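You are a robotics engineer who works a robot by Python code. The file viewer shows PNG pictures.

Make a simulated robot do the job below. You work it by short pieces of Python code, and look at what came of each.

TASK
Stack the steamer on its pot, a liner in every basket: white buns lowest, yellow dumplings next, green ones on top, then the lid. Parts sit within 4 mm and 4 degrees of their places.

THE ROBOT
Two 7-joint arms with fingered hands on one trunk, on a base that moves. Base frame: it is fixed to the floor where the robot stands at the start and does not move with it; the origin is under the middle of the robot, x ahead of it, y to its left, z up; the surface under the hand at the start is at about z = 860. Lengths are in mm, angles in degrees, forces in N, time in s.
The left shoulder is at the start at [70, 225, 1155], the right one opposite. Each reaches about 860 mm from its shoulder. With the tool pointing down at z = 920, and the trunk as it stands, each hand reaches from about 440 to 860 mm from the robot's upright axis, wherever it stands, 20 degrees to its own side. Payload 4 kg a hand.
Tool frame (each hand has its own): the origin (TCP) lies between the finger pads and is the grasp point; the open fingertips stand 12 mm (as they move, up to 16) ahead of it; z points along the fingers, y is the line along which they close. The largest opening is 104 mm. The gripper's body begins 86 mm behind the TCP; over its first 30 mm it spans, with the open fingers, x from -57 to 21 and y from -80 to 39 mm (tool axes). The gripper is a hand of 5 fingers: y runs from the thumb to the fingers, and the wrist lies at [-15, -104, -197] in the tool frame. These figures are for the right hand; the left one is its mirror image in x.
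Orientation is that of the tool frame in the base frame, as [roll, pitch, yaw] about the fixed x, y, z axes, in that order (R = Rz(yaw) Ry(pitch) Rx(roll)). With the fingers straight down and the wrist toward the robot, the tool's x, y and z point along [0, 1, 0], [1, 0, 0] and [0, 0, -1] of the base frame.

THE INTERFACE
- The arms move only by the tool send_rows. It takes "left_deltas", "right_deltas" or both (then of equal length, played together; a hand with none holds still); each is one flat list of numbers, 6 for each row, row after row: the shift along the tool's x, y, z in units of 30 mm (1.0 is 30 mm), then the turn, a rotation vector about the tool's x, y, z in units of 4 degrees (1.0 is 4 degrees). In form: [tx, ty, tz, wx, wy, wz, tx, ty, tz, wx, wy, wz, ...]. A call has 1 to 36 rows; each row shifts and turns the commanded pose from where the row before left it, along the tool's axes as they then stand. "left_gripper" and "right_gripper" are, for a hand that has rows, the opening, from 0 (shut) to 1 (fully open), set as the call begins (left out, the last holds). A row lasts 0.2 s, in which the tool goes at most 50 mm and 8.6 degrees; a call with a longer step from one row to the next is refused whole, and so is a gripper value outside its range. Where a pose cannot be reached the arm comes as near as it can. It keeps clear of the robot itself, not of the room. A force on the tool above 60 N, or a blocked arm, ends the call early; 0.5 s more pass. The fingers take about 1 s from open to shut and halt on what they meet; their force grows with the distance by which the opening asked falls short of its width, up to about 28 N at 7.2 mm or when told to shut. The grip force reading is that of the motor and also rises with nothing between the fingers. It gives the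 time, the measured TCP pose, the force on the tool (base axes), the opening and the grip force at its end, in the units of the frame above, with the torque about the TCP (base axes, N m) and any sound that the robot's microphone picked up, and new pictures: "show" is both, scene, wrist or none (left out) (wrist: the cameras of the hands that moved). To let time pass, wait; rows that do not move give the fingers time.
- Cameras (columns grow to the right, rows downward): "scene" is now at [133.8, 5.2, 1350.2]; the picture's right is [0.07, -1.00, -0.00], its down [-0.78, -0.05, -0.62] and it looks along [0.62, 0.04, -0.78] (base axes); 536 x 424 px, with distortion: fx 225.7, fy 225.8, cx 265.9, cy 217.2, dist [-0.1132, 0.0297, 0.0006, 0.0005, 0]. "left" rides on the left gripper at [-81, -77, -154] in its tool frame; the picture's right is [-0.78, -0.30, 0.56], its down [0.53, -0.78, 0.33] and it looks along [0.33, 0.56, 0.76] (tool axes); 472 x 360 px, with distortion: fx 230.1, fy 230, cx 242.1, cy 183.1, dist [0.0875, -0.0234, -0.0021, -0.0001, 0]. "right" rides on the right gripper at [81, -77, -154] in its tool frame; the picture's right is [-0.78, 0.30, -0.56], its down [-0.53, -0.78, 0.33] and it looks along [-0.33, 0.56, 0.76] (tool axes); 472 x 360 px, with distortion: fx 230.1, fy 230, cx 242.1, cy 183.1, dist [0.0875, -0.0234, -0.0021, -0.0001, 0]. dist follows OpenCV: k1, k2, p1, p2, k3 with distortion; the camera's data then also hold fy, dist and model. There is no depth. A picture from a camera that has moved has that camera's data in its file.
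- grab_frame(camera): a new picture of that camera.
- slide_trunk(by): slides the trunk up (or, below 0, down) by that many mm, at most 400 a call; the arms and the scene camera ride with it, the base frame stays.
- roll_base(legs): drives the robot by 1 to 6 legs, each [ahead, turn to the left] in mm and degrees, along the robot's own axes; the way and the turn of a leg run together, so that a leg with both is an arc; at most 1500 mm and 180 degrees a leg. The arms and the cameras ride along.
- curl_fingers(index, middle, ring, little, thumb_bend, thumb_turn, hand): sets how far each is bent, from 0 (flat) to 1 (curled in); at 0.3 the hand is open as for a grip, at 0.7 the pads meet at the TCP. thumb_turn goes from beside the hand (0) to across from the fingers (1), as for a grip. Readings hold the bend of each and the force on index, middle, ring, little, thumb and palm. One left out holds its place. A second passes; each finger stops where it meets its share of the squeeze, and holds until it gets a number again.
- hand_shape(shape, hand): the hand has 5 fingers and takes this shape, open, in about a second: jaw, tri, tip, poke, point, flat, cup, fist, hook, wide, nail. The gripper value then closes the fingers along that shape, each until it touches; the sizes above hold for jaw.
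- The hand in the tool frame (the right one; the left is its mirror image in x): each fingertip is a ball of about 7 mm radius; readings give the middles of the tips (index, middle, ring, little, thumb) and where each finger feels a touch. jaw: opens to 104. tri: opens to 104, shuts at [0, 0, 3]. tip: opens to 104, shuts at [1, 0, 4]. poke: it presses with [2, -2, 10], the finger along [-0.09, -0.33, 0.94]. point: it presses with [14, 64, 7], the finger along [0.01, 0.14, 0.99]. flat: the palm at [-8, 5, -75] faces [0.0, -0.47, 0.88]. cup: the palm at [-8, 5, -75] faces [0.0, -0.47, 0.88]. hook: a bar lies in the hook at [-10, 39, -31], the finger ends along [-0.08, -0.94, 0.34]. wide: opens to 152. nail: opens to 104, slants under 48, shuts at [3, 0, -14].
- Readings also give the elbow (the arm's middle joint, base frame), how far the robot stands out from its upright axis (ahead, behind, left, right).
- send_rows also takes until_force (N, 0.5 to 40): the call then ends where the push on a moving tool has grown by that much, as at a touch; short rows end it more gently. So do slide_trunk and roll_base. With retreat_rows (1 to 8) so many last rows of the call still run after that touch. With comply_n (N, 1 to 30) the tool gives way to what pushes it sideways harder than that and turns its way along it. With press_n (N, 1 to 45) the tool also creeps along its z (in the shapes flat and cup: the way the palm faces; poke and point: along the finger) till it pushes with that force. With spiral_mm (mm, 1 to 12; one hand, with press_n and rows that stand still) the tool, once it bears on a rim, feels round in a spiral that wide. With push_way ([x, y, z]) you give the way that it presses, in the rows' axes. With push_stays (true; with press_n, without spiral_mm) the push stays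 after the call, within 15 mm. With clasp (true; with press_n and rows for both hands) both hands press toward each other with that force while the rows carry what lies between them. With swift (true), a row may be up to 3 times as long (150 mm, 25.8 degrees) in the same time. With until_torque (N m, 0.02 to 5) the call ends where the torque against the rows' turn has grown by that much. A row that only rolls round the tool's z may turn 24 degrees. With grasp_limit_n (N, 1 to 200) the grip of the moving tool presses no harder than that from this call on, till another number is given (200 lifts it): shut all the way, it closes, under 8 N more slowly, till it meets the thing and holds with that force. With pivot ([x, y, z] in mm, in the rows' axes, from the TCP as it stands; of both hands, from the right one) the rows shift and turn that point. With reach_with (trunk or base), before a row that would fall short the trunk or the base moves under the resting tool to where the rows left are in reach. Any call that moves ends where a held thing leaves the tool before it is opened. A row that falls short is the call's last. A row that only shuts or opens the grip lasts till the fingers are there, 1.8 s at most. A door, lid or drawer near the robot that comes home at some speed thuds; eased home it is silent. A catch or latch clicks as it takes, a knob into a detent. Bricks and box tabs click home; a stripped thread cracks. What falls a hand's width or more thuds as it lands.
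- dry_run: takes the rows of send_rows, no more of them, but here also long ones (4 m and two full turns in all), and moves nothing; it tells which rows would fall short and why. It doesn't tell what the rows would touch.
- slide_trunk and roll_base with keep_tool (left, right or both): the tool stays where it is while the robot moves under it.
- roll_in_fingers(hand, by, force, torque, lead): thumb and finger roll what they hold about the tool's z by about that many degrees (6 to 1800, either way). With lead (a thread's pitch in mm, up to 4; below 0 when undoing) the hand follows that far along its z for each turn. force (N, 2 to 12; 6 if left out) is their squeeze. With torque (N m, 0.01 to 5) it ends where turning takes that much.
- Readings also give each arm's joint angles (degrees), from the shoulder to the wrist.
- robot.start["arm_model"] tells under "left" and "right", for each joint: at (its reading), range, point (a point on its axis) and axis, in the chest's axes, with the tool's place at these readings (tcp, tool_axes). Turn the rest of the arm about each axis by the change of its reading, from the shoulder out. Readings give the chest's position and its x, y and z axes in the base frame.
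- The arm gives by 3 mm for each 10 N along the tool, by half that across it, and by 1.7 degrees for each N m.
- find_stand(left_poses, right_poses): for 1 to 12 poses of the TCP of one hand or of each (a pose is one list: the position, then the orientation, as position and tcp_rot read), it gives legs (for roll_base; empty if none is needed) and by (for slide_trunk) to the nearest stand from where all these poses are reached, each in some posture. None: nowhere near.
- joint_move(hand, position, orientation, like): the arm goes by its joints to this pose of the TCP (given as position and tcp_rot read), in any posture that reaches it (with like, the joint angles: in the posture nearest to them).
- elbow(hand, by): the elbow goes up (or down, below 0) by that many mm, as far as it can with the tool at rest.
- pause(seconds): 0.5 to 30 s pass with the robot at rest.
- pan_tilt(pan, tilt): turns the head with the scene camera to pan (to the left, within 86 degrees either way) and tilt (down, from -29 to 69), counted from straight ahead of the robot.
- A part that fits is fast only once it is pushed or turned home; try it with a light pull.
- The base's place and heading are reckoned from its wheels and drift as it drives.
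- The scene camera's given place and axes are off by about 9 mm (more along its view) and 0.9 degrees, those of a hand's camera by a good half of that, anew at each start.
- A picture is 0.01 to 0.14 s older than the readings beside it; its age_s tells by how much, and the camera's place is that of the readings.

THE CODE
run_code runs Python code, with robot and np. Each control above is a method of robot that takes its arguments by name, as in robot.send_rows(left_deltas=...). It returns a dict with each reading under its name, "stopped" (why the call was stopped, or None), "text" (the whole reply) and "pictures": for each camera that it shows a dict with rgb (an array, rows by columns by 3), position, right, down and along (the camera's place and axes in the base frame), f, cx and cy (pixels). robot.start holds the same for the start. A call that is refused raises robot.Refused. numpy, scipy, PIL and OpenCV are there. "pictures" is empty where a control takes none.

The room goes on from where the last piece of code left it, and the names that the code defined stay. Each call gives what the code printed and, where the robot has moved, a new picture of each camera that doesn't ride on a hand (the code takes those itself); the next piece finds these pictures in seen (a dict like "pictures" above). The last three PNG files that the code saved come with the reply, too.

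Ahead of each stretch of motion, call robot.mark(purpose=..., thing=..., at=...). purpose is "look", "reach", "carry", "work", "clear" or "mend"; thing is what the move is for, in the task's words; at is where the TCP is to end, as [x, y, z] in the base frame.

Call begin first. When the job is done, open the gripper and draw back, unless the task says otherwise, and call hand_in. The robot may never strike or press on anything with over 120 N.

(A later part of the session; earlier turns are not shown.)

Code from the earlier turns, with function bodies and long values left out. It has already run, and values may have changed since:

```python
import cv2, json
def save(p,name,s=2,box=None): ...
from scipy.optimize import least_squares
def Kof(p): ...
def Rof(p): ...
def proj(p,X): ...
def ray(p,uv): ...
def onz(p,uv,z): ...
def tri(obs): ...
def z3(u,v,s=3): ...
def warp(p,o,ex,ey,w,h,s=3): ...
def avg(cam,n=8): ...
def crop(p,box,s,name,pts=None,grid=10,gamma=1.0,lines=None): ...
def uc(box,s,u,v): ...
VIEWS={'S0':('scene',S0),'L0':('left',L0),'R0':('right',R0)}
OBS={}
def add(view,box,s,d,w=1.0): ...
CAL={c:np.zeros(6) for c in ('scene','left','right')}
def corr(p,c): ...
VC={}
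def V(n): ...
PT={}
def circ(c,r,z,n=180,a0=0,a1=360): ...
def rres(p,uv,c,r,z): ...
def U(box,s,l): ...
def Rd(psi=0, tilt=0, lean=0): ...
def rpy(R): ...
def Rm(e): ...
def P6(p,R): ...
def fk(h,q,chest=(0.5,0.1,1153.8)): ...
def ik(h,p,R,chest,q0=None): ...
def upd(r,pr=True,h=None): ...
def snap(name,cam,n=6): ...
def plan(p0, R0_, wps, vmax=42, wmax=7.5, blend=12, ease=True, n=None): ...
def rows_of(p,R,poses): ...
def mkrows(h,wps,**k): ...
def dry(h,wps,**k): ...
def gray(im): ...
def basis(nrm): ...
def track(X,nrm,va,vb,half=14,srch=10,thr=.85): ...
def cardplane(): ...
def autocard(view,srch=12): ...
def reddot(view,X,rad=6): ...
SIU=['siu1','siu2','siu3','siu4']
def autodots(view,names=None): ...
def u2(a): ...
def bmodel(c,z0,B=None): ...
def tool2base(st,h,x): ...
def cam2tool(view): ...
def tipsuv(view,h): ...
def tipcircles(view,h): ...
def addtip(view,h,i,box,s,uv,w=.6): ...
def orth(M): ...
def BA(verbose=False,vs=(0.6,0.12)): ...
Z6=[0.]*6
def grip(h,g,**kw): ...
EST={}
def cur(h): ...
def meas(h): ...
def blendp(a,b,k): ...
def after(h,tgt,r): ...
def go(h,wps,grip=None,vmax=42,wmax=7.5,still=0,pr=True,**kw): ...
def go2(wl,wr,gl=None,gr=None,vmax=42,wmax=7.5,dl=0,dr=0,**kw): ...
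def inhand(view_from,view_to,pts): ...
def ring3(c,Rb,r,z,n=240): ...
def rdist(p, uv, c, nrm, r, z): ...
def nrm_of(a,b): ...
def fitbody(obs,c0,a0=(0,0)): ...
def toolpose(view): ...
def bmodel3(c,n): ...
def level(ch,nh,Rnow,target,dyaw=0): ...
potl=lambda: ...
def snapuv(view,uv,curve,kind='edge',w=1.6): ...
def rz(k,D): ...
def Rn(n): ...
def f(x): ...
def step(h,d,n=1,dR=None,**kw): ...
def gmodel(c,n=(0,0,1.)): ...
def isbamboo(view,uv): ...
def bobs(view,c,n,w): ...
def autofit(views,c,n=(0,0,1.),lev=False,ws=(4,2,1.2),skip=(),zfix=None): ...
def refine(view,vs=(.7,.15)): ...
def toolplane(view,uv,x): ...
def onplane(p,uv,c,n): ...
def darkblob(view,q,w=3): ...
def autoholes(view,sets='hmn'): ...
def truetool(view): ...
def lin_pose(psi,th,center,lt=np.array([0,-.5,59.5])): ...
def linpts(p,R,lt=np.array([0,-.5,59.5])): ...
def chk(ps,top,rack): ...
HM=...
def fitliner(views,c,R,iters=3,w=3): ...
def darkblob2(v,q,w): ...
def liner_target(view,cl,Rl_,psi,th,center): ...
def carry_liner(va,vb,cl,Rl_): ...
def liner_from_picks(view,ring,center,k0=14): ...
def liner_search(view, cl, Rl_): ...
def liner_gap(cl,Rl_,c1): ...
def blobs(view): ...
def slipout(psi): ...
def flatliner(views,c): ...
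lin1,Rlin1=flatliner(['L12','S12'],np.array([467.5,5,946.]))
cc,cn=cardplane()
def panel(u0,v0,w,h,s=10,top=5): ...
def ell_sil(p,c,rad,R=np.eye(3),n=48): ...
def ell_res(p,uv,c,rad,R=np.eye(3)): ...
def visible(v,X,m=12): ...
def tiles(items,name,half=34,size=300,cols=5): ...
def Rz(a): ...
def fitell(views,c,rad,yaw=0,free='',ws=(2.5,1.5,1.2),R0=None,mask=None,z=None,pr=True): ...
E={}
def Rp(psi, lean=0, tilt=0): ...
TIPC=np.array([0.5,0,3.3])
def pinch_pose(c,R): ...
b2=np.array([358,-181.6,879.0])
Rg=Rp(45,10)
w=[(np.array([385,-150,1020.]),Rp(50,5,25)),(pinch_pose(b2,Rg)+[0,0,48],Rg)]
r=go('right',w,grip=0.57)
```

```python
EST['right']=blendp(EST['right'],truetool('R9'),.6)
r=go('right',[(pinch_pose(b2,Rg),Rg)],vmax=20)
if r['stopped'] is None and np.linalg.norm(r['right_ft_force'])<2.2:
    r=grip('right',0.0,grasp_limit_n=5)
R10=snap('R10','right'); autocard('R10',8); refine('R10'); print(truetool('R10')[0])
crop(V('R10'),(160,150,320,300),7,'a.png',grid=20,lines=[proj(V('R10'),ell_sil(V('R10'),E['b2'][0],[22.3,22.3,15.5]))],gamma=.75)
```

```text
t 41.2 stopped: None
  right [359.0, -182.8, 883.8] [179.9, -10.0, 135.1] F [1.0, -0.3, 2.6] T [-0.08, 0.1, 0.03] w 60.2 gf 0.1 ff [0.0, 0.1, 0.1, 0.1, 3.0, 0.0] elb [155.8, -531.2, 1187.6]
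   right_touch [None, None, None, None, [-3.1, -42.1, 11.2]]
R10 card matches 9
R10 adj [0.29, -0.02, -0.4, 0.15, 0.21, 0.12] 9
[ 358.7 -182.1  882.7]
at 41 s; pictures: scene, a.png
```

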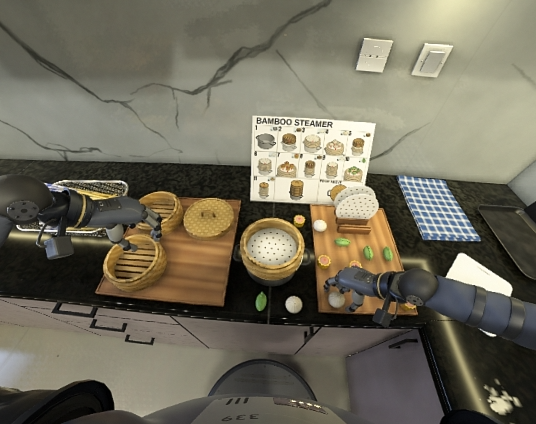

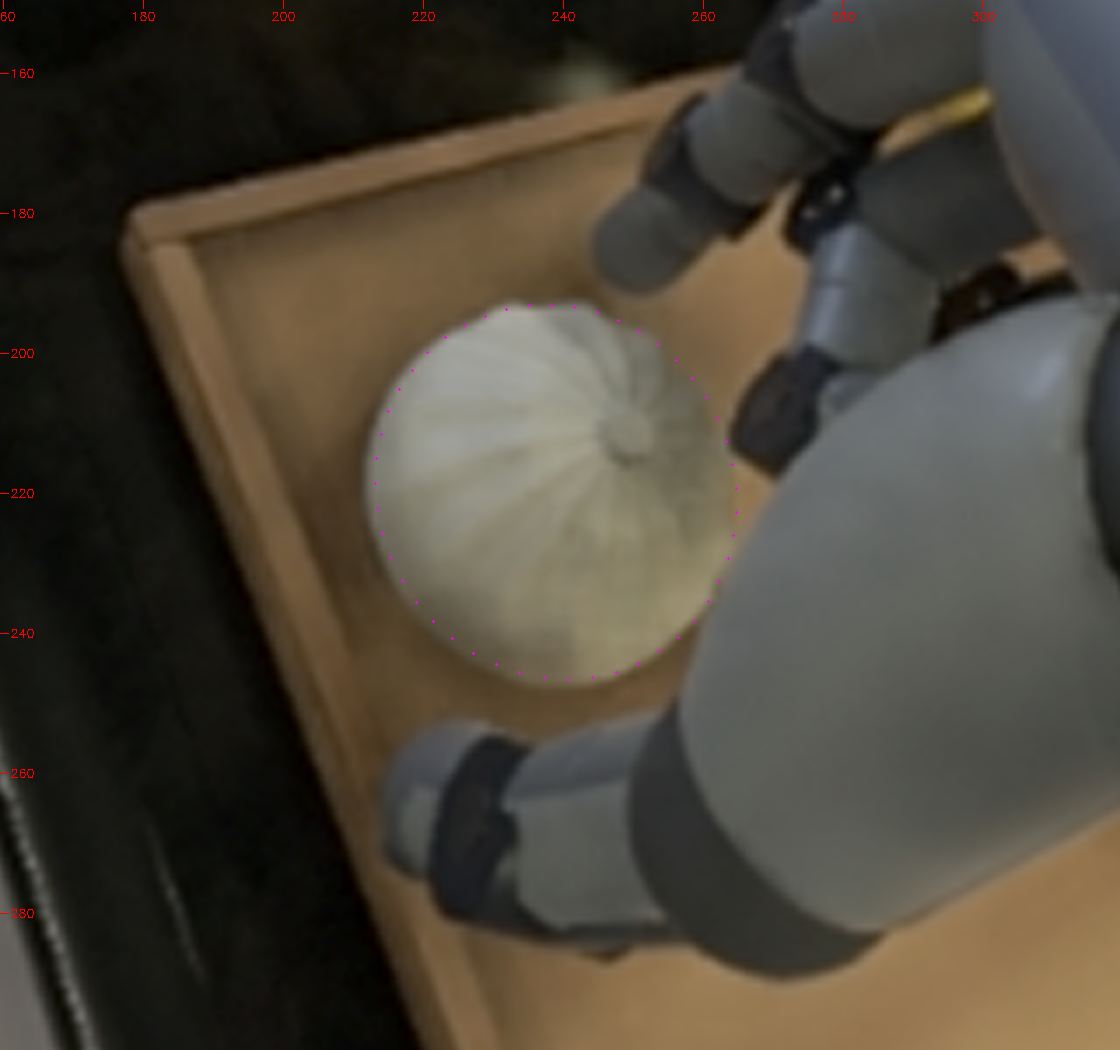

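```python
r=step('right',[0,0,1.0],1,grip=0.0,grasp_limit_n=5,still=3); print(r['right_fingertips'])
R11=snap('R11','right')
crop(V('R11'),(160,150,320,300),7,'a.png',grid=20,lines=[proj(V('R11'),ell_sil(V('R11'),E['b2'][0],[22.3,22.3,15.5]))],gamma=.75)
```

```text
t 42.5 stopped: None
  right [359.3, -182.8, 883.7] [179.8, -10.0, 135.1] F [0.1, 0.7, -0.3] T [0.03, 0.03, 0.02] w 38.2 gf 5.4 ff [2.2, 0.0, 0.1, 0.0, 2.2, 0.0] elb [155.8, -531.2, 1187.6]
   right_touch [[-0.3, 20.5, 6.3], None, None, None, [0.3, -23.4, 5.2]]
[[-0.2, 25.2, 4.7], [-8.8, -4.2, -48.3], [-24.5, -6.7, -54.2], [-36.0, -7.7, -61.9], [0.5, -30.2, 3.2]]
at 42 s; pictures: scene, a.png
```

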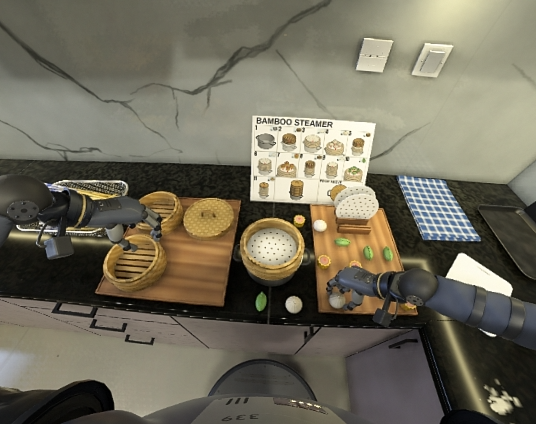

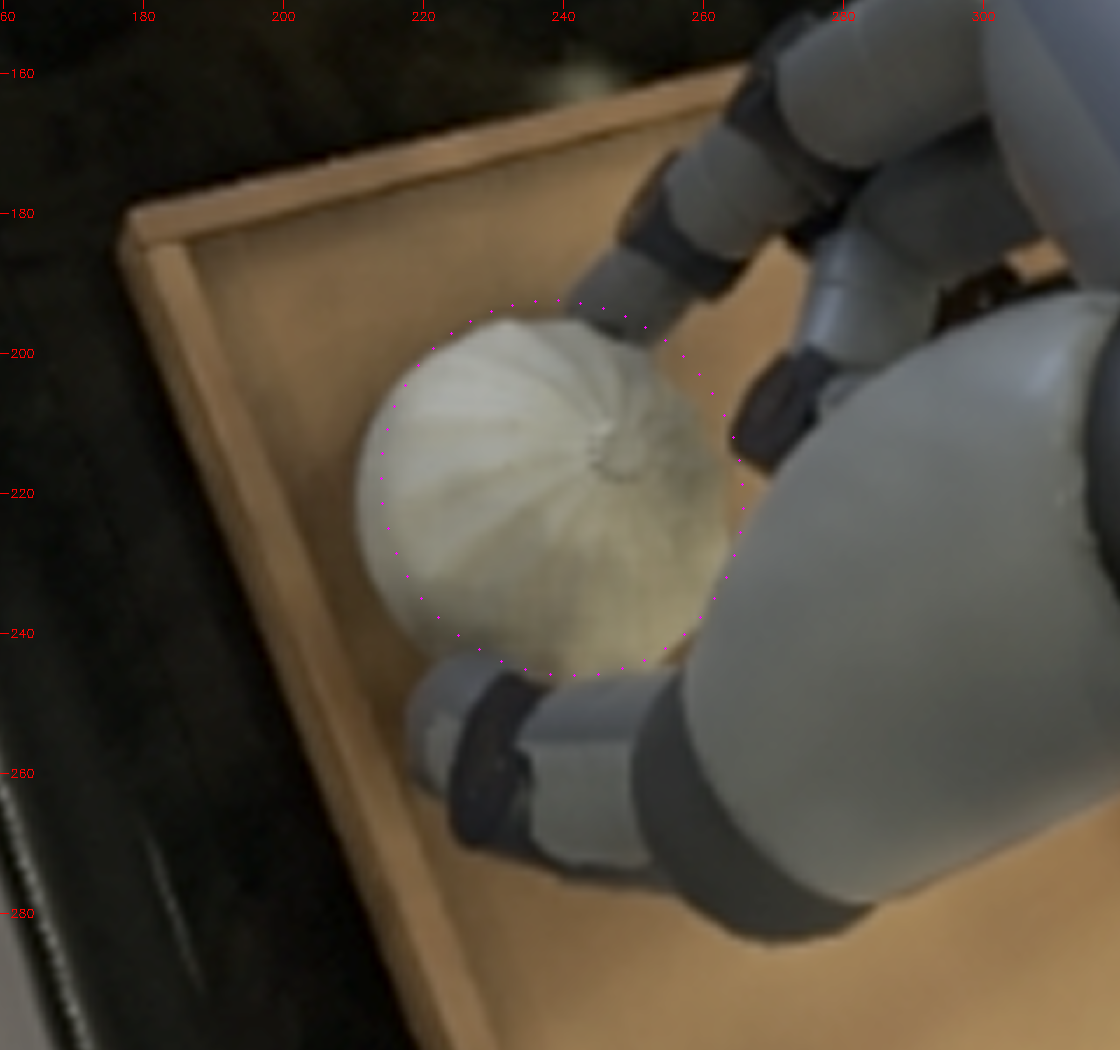

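```python
CB=np.array([467.9,4.6,0]); ZL=947.6; RR=38.7
def place_xy(a): return CB+RR*u2(a+0.2)
def inhand_tips(r,h='right'):
    T=np.array(r[h+'_fingertips']); t=r[h+'_touch']; m=(T[0]+T[4])/2; m[1]+=.35
    return m
ch=inhand_tips(r); 
c,_,_,_=fitell(['R11'],E['b2'][0]+[-1,-1,0],[22.8,22.8,15.5],z=(879.3,.3)); pt,Rt=truetool('R11'); print(ch,Rt.T@(c-pt))
ch=np.array([0.5,-1.9,4.6])
Rq=Rp(45,10); tgt=place_xy(135)+[0,0,ZL+11]; tp=tgt-Rq@ch
robot.mark(purpose='carry',thing='white bun',at=tp.tolist())
p0,R0_=cur('right')
w=[(p0+[0,3,45],None,25),(np.array([385,-120,1025.]),None),(tp+[-3,-12,66],Rq),(tp+[0,0,24],Rq,25)]
for p,R in plan(p0,R0_,w): print(np.round(p),round(np.hypot(*(p-CB)[:2])))
```

```text
['R11'] c [ 356.3 -182.8  875.7] rad [22.8 22.8 15.5] yaw 0.0 med 0.08 39
[ 0.1 -2.1  4. ] [-0.  -1.9  6.1]
[ 359. -182.  892.] 216
[ 359. -181.  915.] 215
[ 363. -171.  941.] 205
[ 371. -152.  974.] 184
[ 380. -132. 1006.] 162
[ 391. -104. 1025.] 133
[ 405.  -69. 1026.] 97
[ 419.  -32. 1028.] 61
[ 433.    3. 1028.] 35
[ 441.   24. 1016.] 33
[442.  30. 995.] 36
[443.  32. 987.] 37
at 42 s; pictures: none, as the robot has not moved
```

```python
EST['right']=blendp(EST['right'],truetool('R11'),.4)
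r=go('right',w); print(r['right_fingertips'])
R12=snap('R12','right'); autocard('R12',8); refine('R12'); pt,Rt=truetool('R12'); print(pt,tp)
S14=snap('S14','scene')
crop(V('R12'),(120,60,360,300),5,'a.png',grid=20,lines=[proj(V('R12'),l) for l in (ell_sil(V('R12'),pt+Rt@ch,[22.8,22.8,15.5]),circ(CB,70.8,984))],gamma=.8)
crop(V('S14'),(225,195,345,295),9,'b.png',gamma=.9,lines=[proj(V('S14'),ell_sil(V('S14'),pt+Rt@ch,[22.8,22.8,15.5]))])
```

```text
t 45.5 stopped: None
  right [443.3, 33.0, 987.4] [-179.8, -10.1, 135.2] F [-0.3, 0.7, -1.4] T [-0.02, 0.0, -0.01] w 35.7 gf 4.6 ff [4.4, 0.0, 0.1, 0.1, 4.5, 0.1] elb [323.3, -375.6, 1138.6]
   right_touch [[-0.4, 19.6, 6.1], None, None, None, [-0.3, -22.7, 4.0]]
[[0.5, 24.2, 3.5], [-9.2, -3.0, -57.5], [-25.4, -5.7, -63.8], [-35.7, -6.1, -68.7], [0.1, -29.7, 3.1]]
R12 card matches 3
R12 adj [0.24, -0.14, -0.23, 0.05, 0.13, -0.02] 3
[443.6  32.5 986.7] [442.7  32.3 963. ]
at 46 s; pictures: scene, a.png, b.png
```

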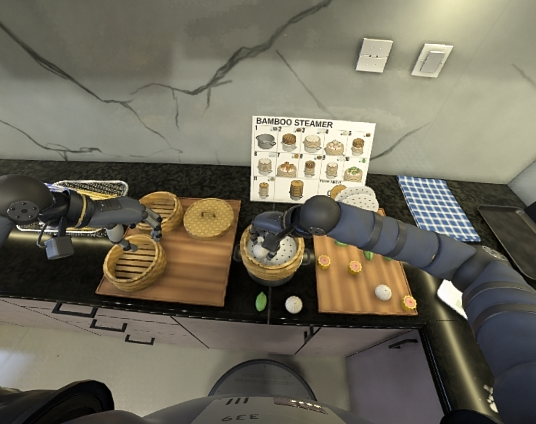

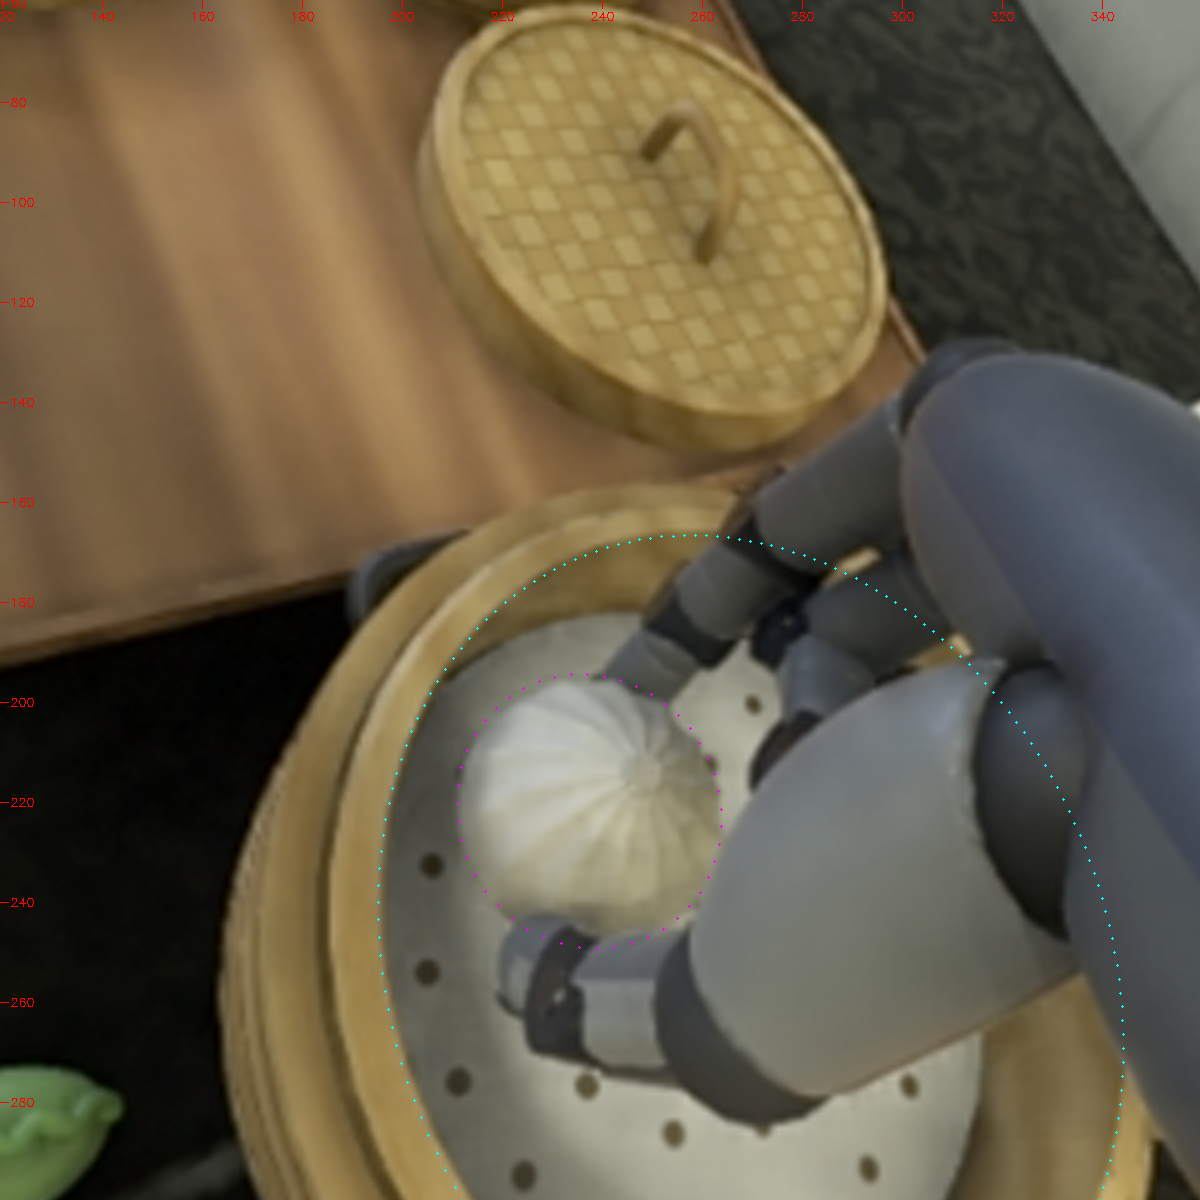

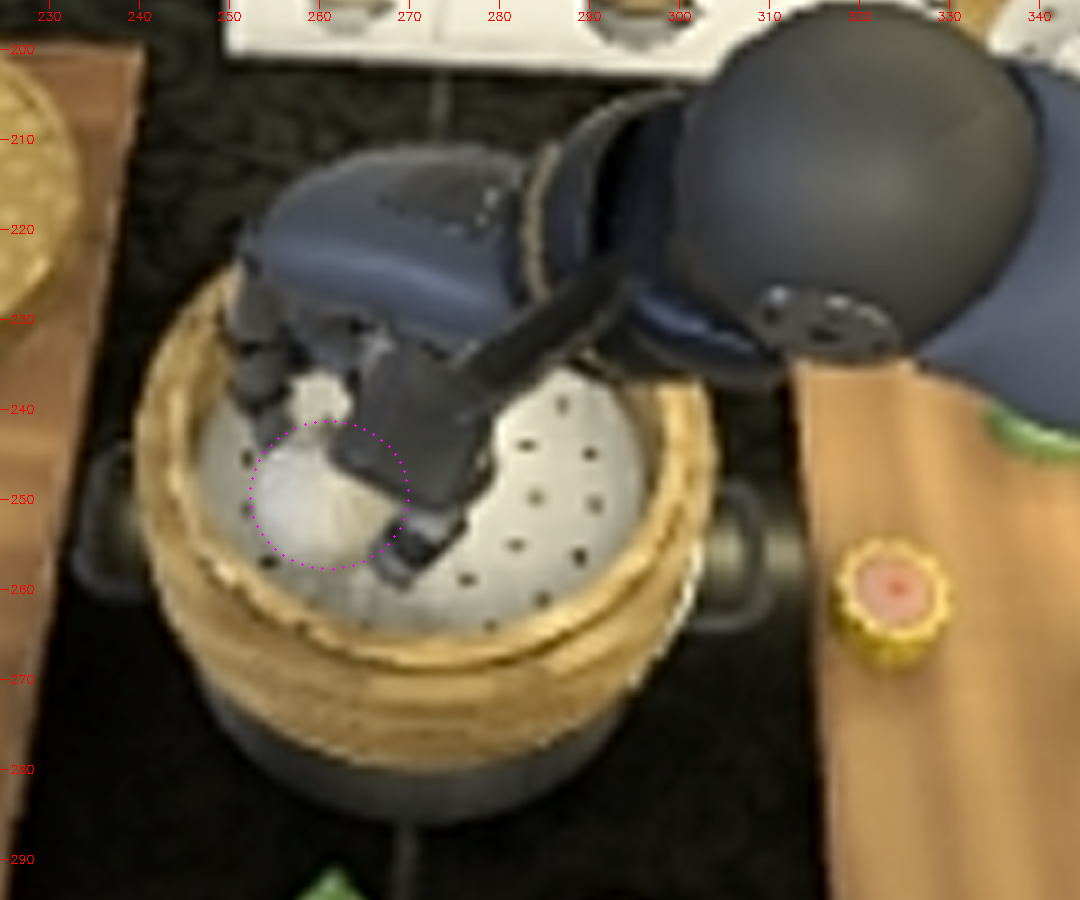

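```python
def setliner(c,R):
    for k in [k for k in PT if k.startswith('q_')]: PT.pop(k); OBS.pop(k,None)
    global LINH
    LINH=c+(HM+[0,0,1.6])@R.T
def anchor(view,card=True,w=2.5):
    if card: autocard(view,8)
    cam,p=VIEWS[view]; ks=[k for k in OBS if view in OBS[k] and k in PT]
    P=[PT[k] for k in ks]; U_=[OBS[k][view][0] for k in ks]; n=0
    for X in LINH:
        if visible(view,X,6):
            q=darkblob3(view,proj(V(view),X)[0],w)
            if q is not None: P.append(X); U_.append(q); n+=1
    if len(P)<3: return
    P=np.array(P); U_=np.array(U_); q=corr(p,CAL[cam])
    o=least_squares(lambda x:np.r_[((proj(corr(q,x),P)-U_)/.3).ravel(),x/np.array([.8]*3+[.17]*3)],np.zeros(6),loss='cauchy',f_scale=2); VC[view]=o.x; print(view,'adj',np.round(o.x,2).tolist(),'holes',n,'med',round(float(np.median(np.abs(o.fun))*.3),2))
def darkblob3(view,q,w):
    g=cv2.GaussianBlur(gray(VIEWS[view][1]['rgb']),(0,0),.7); x,y=int(round(q[0])),int(round(q[1])); m=5
    P=g[y-m:y+m+1,x-m:x+m+1]
    if P.shape!=(2*m+1,2*m+1): return None
    ring=np.r_[P[0],P[-1],P[:,0],P[:,-1]]; bg=np.median(ring); lo=P[2:-2,2:-2].min()
    if bg-lo<.2*bg or ring.min()<bg-.45*(bg-lo): return None
    W_=np.clip(bg-P-.5*(bg-lo),0,None); yy,xx=np.mgrid[-m:m+1,-m:m+1]; r=np.array([x+(W_*xx).sum()/W_.sum(),y+(W_*yy).sum()/W_.sum()])
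    return r if np.linalg.norm(r-q)<w else None
setliner(lin1,Rlin1); anchor('R12')
def setdown(view,tp,Rq,g,extra=1.5,f=2.5,h='right'):
    EST[h]=blendp(EST[h],truetool(view),.85); p0,_=cur(h); d=tp-p0; print('move',d)
    r=go(h,[(np.r_[tp[:2],p0[2]+.4*d[2]],Rq),(tp-[0,0,extra],Rq)],vmax=7,until_force=f)
    return r
r=setdown('R12',tp,Rq,.5)
R13=snap('R13','right'); anchor('R13',False); print(truetool('R13')[0],tp)
```

```text
R12 card matches 3
R12 adj [-0.53, 0.39, -1.15, 0.07, 0.14, -0.05] holes 9 med 0.07
move [  0.2   0.1 -23.9]
t 47.0 stopped: None
  right [444.3, 33.6, 962.1] [-179.9, -10.0, 135.1] F [-0.1, 0.0, 3.1] T [0.02, -0.01, -0.01] w 35.7 gf 4.9 ff [5.1, 0.1, 0.0, 0.0, 4.9, 0.0] elb [319.9, -373.8, 1127.9]
   right_touch [[-1.5, 19.9, 6.6], None, None, None, [0.0, -22.0, 4.5]]
[443.4  33.8 961.6] [442.7  32.3 963. ]
at 47 s; pictures: scene
```

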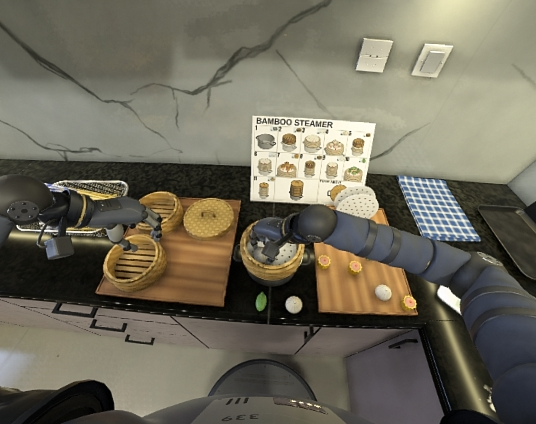

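```python
def handsph(y0,h='right'):
    def seg(a,b,n=3): return [np.array(a)+(np.array(b)-np.array(a))*t for t in np.linspace(0,1,n+1)]
    tip=(0,y0,4,7); dip=(1,y0+12.7-.236*(y0-11),-10.7,8); pip=(4,y0+18-.126*(y0-11),-34,8.5); mcp=(8,28,-79,11)
    tt=(0,-y0-2,3,8); ip=(0,-y0-13,-21.5,9.5); tm=(0,-y0*.6-30,-52,13); tb=(0,-48,-85,20)
    S=seg(tip,dip)+seg(dip,pip)+seg(pip,mcp)+seg(tt,ip)+seg(ip,tm)+seg(tm,tb)
    for a,b,c in (((-9,1,-33,8),(-9,29,-32,8),(-10,28,-80,11)),((-26,0,-39,8),(-27,27,-37,8),(-29,26,-80,11)),((-40,-2,-49,7.5),(-45,20,-47,8),(-47,19,-82,11))): S+=seg(a,b,2)+seg(b,c)
    for x in (-41,-18,5): S+=seg((x,15,-88,15),(x,-62,-112,17),4)
    S+=seg((-15,-65,-135,36),(-15,-104,-197,48))+[np.array((81,-77,-154,26.))]
    S=np.array(S,float)
    if h=='left': S[:,0]*=-1
    return S
FOOD={k:(E[k][0]+[0,0,2],23.) for k in ('b0','b1','b3')}
FOOD.update({k:(E[k][0]*[1,1,0]+[0,0,870 if k=='g0' else 877],25.) for k in ('g0','g1','g2','g3')})
FOOD.update({k:(PT[k]-[0,0,13],23.) for k in SIU})
RACK=[642.5,682.5]; TOP=984.
def clear(p,R,y0,skip=(),h='right',extra=None):
    S=handsph(y0,h)
    if extra is not None: S=np.r_[S,extra]
    X=p+S[:,:3]@R.T; r=S[:,3]; out={}
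    rr=np.hypot(*(X-CB)[:,:2].T); a=np.maximum(rr-87,70.8-rr); b=X[:,2]-TOP
    out['stack']=(np.where((a>0)&(b>0),np.hypot(a,b),np.maximum(a,b))-r).min()
    out['handle']=min((np.linalg.norm(np.maximum(np.abs(X-[468.7,3+s*95,920])-[28,15,5],0),axis=1)-r).min() for s in(-1,1))
    for k,(c,q) in FOOD.items():
        if k not in skip: out[k]=(np.linalg.norm(X-c,axis=1)-r-q).min()
    for x in RACK: out['liner%d'%x]=(np.hypot(X[:,0]-x,np.maximum(np.hypot(X[:,1]+270.6,X[:,2]-938)-69,0))-r-2).min()
    out['rack']=(np.linalg.norm(np.maximum(np.abs(X-[642,-271,880])-[50,55,14],0),axis=1)-r).min()
    out['card']=((X-cc)@cn-r).min()
    return out
def pathclear(h,w,y0,skip=(),start=None,extra=None,**k):
    p0,R0_=start or cur(h); ps=[(p0,R0_)]+plan(p0,R0_,w,**k); m={}
    for i in range(len(ps)-1):
        for t in (.33,.66,1):
            for kk,v in clear(*blendp(ps[i],ps[i+1],t),y0,skip,h,extra).items():
                if kk not in m or v<m[kk][0]: m[kk]=(round(v,1),i)
    print(len(ps)-1,'rows; nearest',sorted(m.items(),key=lambda a:a[1])[:4]); return ps[-1]
print('here',sorted(clear(*truetool('R13'),31.5).items(),key=lambda a:a[1])[:2])
b0=np.array([340.4,-63.9,870.8])
for psi in (110,120,135):
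    for ln in (-10,-15):
        R=Rp(psi,ln); print(psi,ln,[(k,round(v,1)) for k,v in sorted(clear(pinch_pose(b0,R),R,35,('b0',)).items(),key=lambda a:a[1])[:3]])
for psi in (120,127,135,142):
    for ln in (-10,-15):
        R=Rp(psi,ln); print('place',psi,ln,round(clear(place_xy(45)+[0,0,ZL+11]-R@ch,R,31.5)['stack'],1))
```

```text
here [('stack', 3.054183830469009), ('handle', 34.90043505375759)]
110 -10 [('stack', 12.2), ('g0', 24.0), ('handle', 66.6)]
110 -15 [('stack', 17.3), ('g0', 24.7), ('handle', 71.0)]
120 -10 [('stack', 16.3), ('g0', 29.5), ('handle', 67.0)]
120 -15 [('stack', 21.3), ('g0', 30.0), ('handle', 73.3)]
135 -10 [('stack', 13.3), ('g0', 38.2), ('handle', 57.7)]
135 -15 [('stack', 23.4), ('g0', 38.2), ('handle', 61.0)]
place 120 -10 -0.0
place 120 -15 0.7
place 127 -10 3.3
place 127 -15 4.2
place 135 -10 6.5
place 135 -15 7.9
place 142 -10 2.9
place 142 -15 4.2
at 47 s; pictures: none, as the robot has not moved
```

```python
def letgo(g,dz,thing,h='right',side=(0,0,0)):
    p0,R0_=cur(h); tgt=p0+[0,0,dz]+np.array(side,float)
    robot.mark(purpose='clear',thing=thing,at=tgt.tolist())
    r=upd(robot.send_rows(**{h+'_deltas':Z6,h+'_gripper':float(g)}),False)
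    print('opened',r[h+'_width'],r[h+'_finger forces'],r[h+'_ft_force'])
    return go(h,[(p0+[0,0,dz*.6],None),(tgt,None)],vmax=24)
EST['right']=blendp(EST['right'],truetool('R13'),.5)
r=letgo(.5,48,'white bun')
R14=snap('R14','right'); S15=snap('S15','scene'); L13=snap('L13','left'); anchor('R14'); anchor('L13')
def bunlines(a): return [circ(place_xy(a),22.5,ZL+11,40),circ(place_xy(a),3.5,ZL+30,14)]
crop(V('R14'),(140,130,330,330),6,'a.png',lines=[proj(V('R14'),l) for l in bunlines(135)],gamma=.8)
crop(V('S15'),(225,195,345,295),9,'b.png',gamma=.9,lines=[proj(V('S15'),l) for l in bunlines(135)])
Rg=Rp(120,-12); g=pinch_pose(b0,Rg); p0,R0_=cur('right')
w=[(np.array([400,0,1020.]),Rp(75,0)),(g+[-10,-5,110],Rp(112,-12)),(g+[0,0,40],Rg),(g,Rg,20)]
pathclear('right',w,36,('b0',)); dry('right',w)
```

```text
opened 52.9 [0.0, 0.0, 0.1, 0.1, 0.1, 0.0] [0.1, 0.2, 0.5]
t 49.7 stopped: None
  right [445.0, 31.4, 1009.6] [-179.9, -10.0, 135.1] F [0.8, -0.8, -0.3] T [-0.01, -0.01, 0.01] w 52.9 gf 0.1 ff [0.0, 0.1, 0.0, 0.0, 0.0, 0.0] elb [327.8, -374.5, 1149.1]
R14 card matches 4
R14 adj [0.47, 0.24, -0.22, 0.02, 0.19, 0.04] holes 10 med 0.09
L13 card matches 32
L13 adj [-0.01, -0.42, 0.31, 0.05, 0.11, 0.02] holes 4 med 0.03
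15 rows; nearest [('stack', (13.3, 7)), ('g0', (29.3, 14)), ('handle', (69.8, 14)), ('siu2', (85.6, 14))]
every row is in reach
right fingertips at the last pose, as now bent (base frame): [[324.0, -34.0, 870.0], [341.0, -68.0, 922.0], [354.0, -64.0, 934.0], [364.0, -61.0, 942.0], [357.0, -93.0, 871.0]]
at 50 s; pictures: scene, a.png, b.png
```

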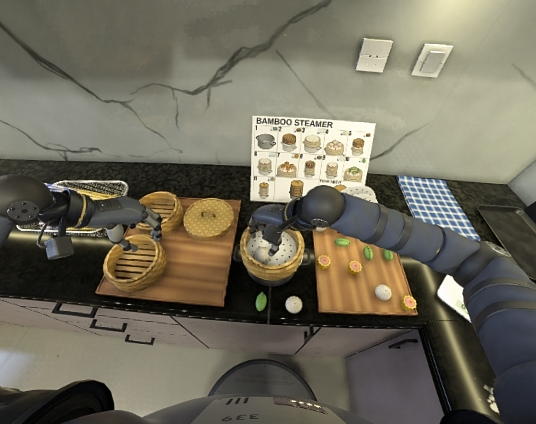

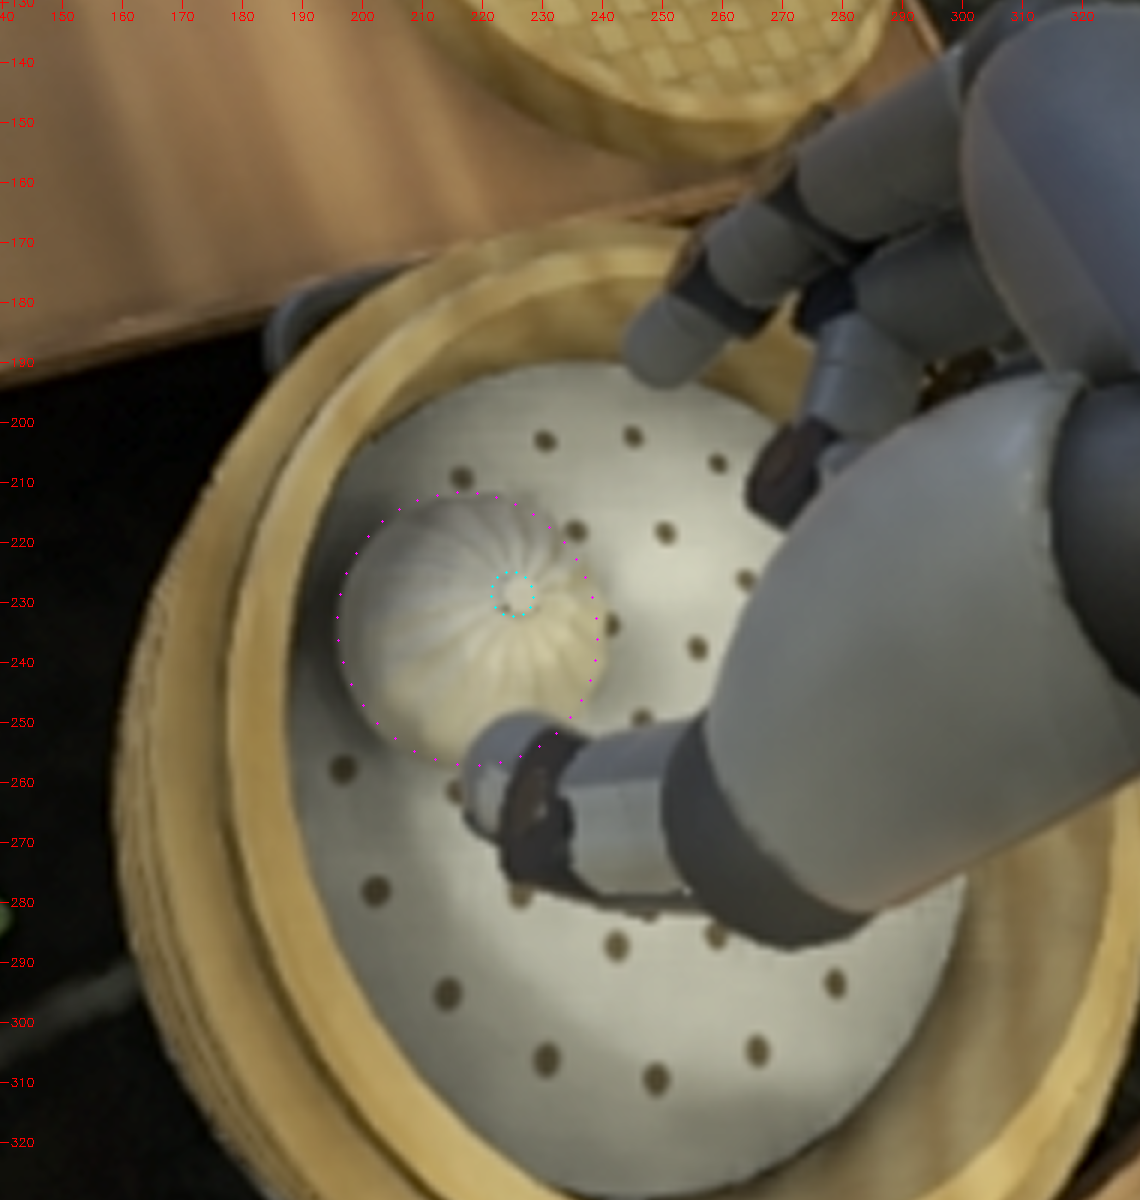

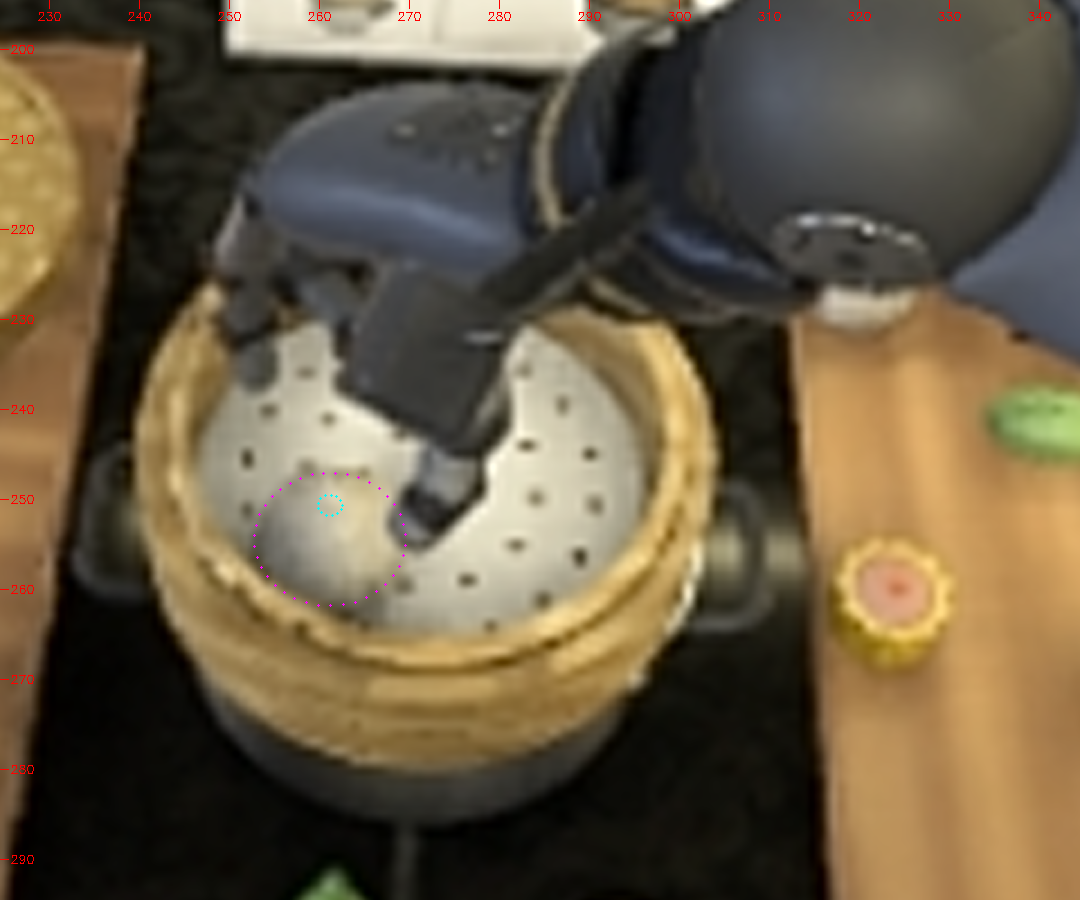

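```python
EST['right']=blendp(EST['right'],truetool('R14'),.7)
robot.mark(purpose='reach',thing='white bun',at=g.tolist())
r=go('right',w,grip=.57)
NV=[14]
def rsnap(dots=()):
    NV[0]+=1; v='R%d'%NV[0]; snap(v,'right',4); anchor(v); return v
def showpick(v,c,rad=[22.6,22.6,15.5],name='a.png',R=np.eye(3)):
    crop(V(v),(160,150,320,300),5,name,grid=20,lines=[proj(V(v),ell_sil(V(v),c,rad,R))],gamma=.75)
v=rsnap(); print(truetool(v)[0] if v in VC else toolpose(v)[0],g)
if r['stopped'] is None and np.linalg.norm(r['right_ft_force'])<2.2 and max(r['right_finger forces'])<.6:
    r=grip('right',0.0,grasp_limit_n=5)
v=rsnap(); showpick(v,b0)
```

```text
t 53.1 stopped: None
  right [340.1, -63.1, 875.1] [179.6, 12.2, -150.2] F [-0.8, -0.9, 0.6] T [0.01, 0.0, 0.01] w 59.7 gf 0.0 ff [0.0, 0.0, 0.0, 0.0, 0.1, 0.0] elb [262.9, -451.1, 1139.5]
R15 card matches 0
[337.8 -62.1 873.2] [340.2 -64.  874.1]
t 54.4 stopped: None
  right [339.9, -62.7, 875.5] [179.6, 12.2, -150.2] F [-0.5, 0.5, 0.0] T [0.03, 0.01, 0.01] w 38.9 gf 4.8 ff [4.3, 0.0, 0.0, 0.1, 4.2, 0.0] elb [262.9, -451.1, 1139.5]
   right_touch [[0.3, 20.7, 4.7], None, None, None, [-0.3, -23.8, 4.8]]
   tips [[0.2, 24.7, 4.7], [-8.9, -3.1, -48.9], [-25.5, -6.8, -56.9], [-35.6, -8.1, -63.0], [0.0, -30.4, 2.0]]
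R16 card matches 0
at 54 s; pictures: scene, a.png
```

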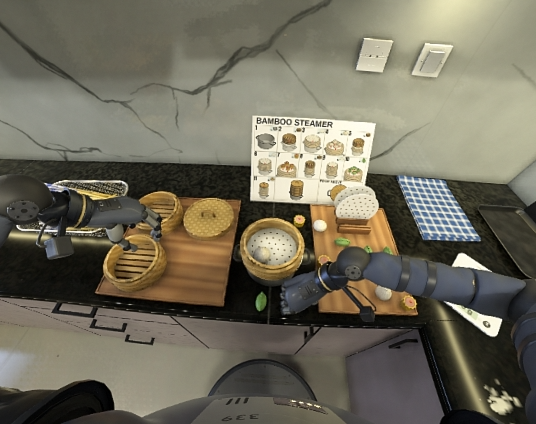

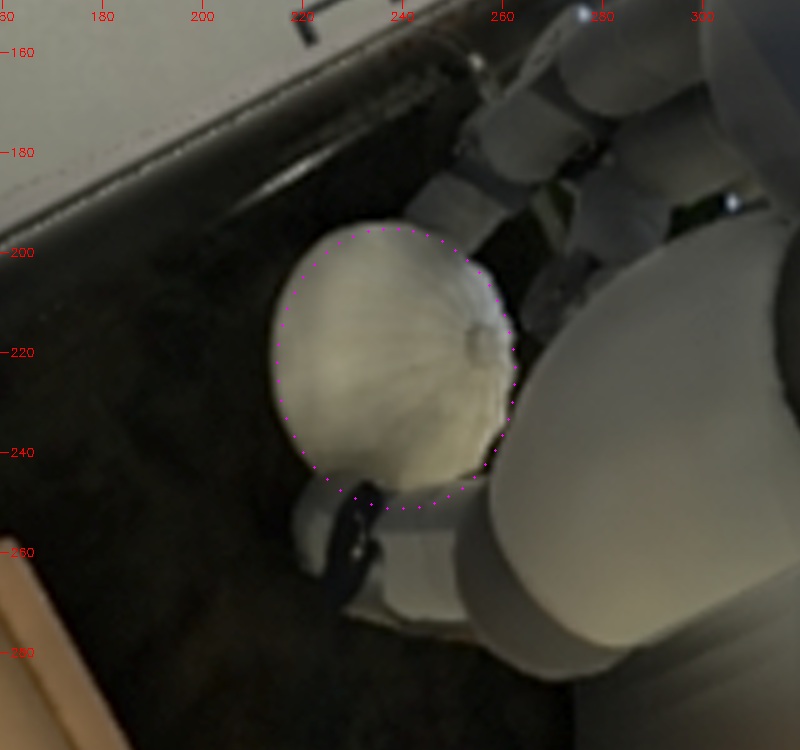

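```python
def holdc(v,c0,rad=[22.7,22.7,15.5]):
    pt,Rt=truetool(v); c,_,_,_=fitell([v],pt+Rt@c0,rad,z=((pt+Rt@c0)[2],.3),mask=nothand,ws=(2,1.5,1.2)); return Rt.T@(c-pt)
def nothand(v,uv,c):
    p=VIEWS[v][1]; st=p['st']; ok=np.ones(len(uv),bool); pt,Rt=truetool(v); y0=(st['right_fingertips'][0][1]-st['right_fingertips'][4][1])/2-1
    S=handsph(y0)[:24]; X=pt+S[:,:3]@Rt.T; q=proj(V(v),X); rr=S[:,3]*230/np.linalg.norm(X-V(v)['position'],axis=1)+3
    return (np.linalg.norm(uv[:,None]-q[None],axis=2)>rr).all(1)
ch=holdc(v,np.array([0,-2,4.6])); print(ch)
Rq=Rp(135,-12); tp=place_xy(45)+[0,0,ZL+11]-Rq@ch
robot.mark(purpose='carry',thing='white bun',at=tp.tolist())
p0,R0_=cur('right')
w=[(p0+[-2,-1,45],None,25),(p0+[0,0,135],Rp(126,-12)),(np.array([400,-25,1032.]),Rp(131,-12)),(tp+[-5,-3,66],Rq),(tp+[0,0,24],Rq,25)]
pathclear('right',w,27,('b0',),extra=[[0,-2,3,22]]); FOOD.pop('b0'); d=dry('right',w+[(tp,Rq)])
if 'every row is in reach' in d['text']:
    r=go('right',w); print(r['right_joint angles']); v=rsnap(); pt,Rt=truetool(v); print(pt,tp,holdc(v,ch))
    crop(V(v),(120,100,380,340),5,'a.png',grid=20,lines=[proj(V(v),l) for l in [ell_sil(V(v),pt+Rt@ch,[22.8,22.8,15.5]),circ(CB,70.8,984)]+bunlines(135)],gamma=.8)
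```

```text
['R16'] c [338.6 -64.6 871.5] rad [22.7 22.7 15.5] yaw 0.0 med 0.19 28
[ 1.  -2.9  2. ]
12 rows; nearest [('stack', (8.9, 11)), ('g0', (34.2, 0)), ('handle', (53.3, 11)), ('siu2', (93.2, 0))]
every row is in reach
right fingertips at the last pose, as now bent (base frame): [[476.0, 53.0, 956.0], [495.0, 31.0, 1010.0], [507.0, 39.0, 1021.0], [514.0, 45.0, 1030.0], [515.0, 14.0, 957.0]]
t 57.3 stopped: None
  right [494.1, 34.5, 984.6] [-179.9, 12.1, -135.2] F [-0.7, -1.1, -1.4] T [0.01, -0.01, 0.02] w 35.5 gf 4.7 ff [4.6, 0.0, 0.0, 0.1, 4.8, 0.0] elb [371.8, -315.0, 1181.2]
   right_touch [[-0.2, 20.2, 5.9], None, None, None, [1.0, -24.0, 4.8]]
[70.7, 18.9, -79.5, 79.6, 106.0, -72.4, -85.3]
R17 card matches 0
R17 adj [-0.52, 0.03, -1.63, -0.02, 0.01, 0.12] holes 17 med 0.11
['R17'] c [495.2  32.7 981.3] rad [22.7 22.7 15.5] yaw 0.0 med 0.18 28
[493.2  34.6 984.5] [493.5  34.6 960.7] [ 0.6 -2.8  3.1]
at 57 s; pictures: scene, a.png
```

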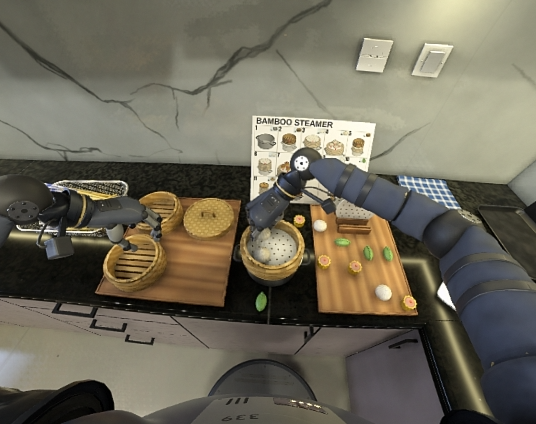

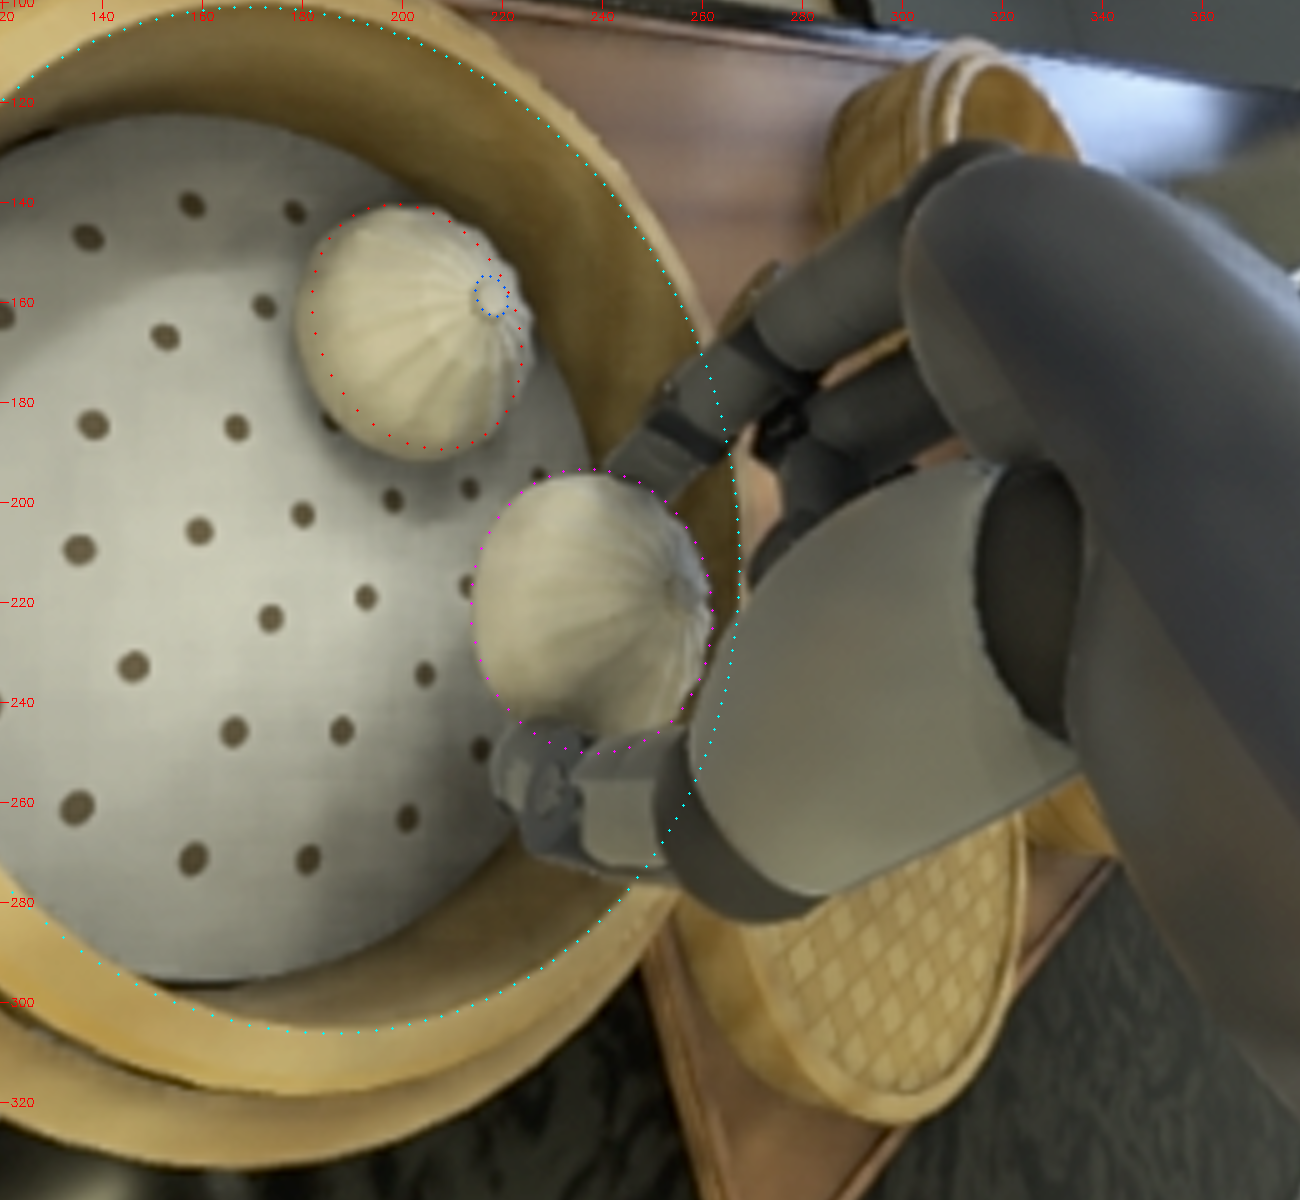

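```python
ch=np.array([0.2,-2.5,4.2]); tp=place_xy(45)+[0,0,ZL+11]-Rq@ch
r=setdown(v,tp,Rq,.5)
v=rsnap(); pt,Rt=truetool(v); print('bun at',pt+Rt@ch,'want',place_xy(45))
if np.linalg.norm((pt+Rt@ch-place_xy(45))[:2])<2 and (pt+Rt@ch)[2]<ZL+13:
    EST['right']=blendp(EST['right'],(pt,Rt),.7)
    r=letgo(.5,50,'white bun'); v=rsnap()
    crop(V(v),(120,100,380,340),4,'a.png',grid=20,lines=[proj(V(v),l) for l in bunlines(45)+bunlines(135)],gamma=.8)
b3=np.array([383.6,-321.2,879.0])
for psi in (80,90,100,110):
    R=Rp(psi,10); print(psi,[(k,round(v_,1)) for k,v_ in sorted(clear(pinch_pose(b3,R),R,35,('b3',)).items(),key=lambda a:a[1])[:3]])
for psi in (127,131,135,140):
    for ln in (10,13):
        R=Rp(psi,ln); print('place',psi,ln,round(clear(place_xy(225)+[0,0,ZL+11]-R@ch,R,31.5)['stack'],1))
```

```text
move [ -0.4  -1.3 -21.7]
t 58.8 stopped: None
  right [494.2, 34.9, 961.1] [180.0, 12.2, -134.8] F [-0.1, -0.8, 1.0] T [-0.04, 0.03, -0.01] w 36.3 gf 5.1 ff [5.2, 0.1, 0.1, 0.1, 5.1, 0.1] elb [368.4, -312.0, 1172.9]
   right_touch [[0.3, 19.9, 5.7], None, None, None, [0.4, -24.3, 3.6]]
R18 card matches 0
R18 adj [1.13, 0.45, -2.32, 0.04, 0.13, 0.07] holes 19 med 0.1
bun at [494.9  31.5 957.6] want [495.2  32.1   0. ]
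opened 52.8 [0.0, 0.0, 0.0, 0.0, 0.2, 0.0] [-1.3, 0.1, -0.1]
t 61.5 stopped: None
  right [492.7, 33.5, 1010.9] [179.8, 11.9, -134.9] F [-0.5, 0.2, 0.1] T [0.0, 0.03, 0.04] w 52.8 gf 0.0 ff [0.0, 0.0, 0.1, 0.1, 0.1, 0.1] elb [373.4, -316.4, 1197.6]
R19 card matches 0
R19 adj [0.66, -0.01, -0.83, 0.02, 0.15, 0.03] holes 24 med 0.07
80 [('siu4', 2.4), ('siu3', 39.3), ('g2', 53.9)]
90 [('siu4', 8.5), ('siu3', 36.8), ('g2', 56.1)]
100 [('siu4', 15.1), ('siu3', 31.6), ('g2', 60.6)]
110 [('siu4', 22.0), ('siu3', 28.5), ('g2', 63.9)]
place 127 10 3.1
place 127 13 3.8
place 131 10 5.1
place 131 13 5.9
place 135 10 4.4
place 135 13 5.2
place 140 10 2.0
place 140 13 2.8
at 61 s; pictures: scene, a.png
```

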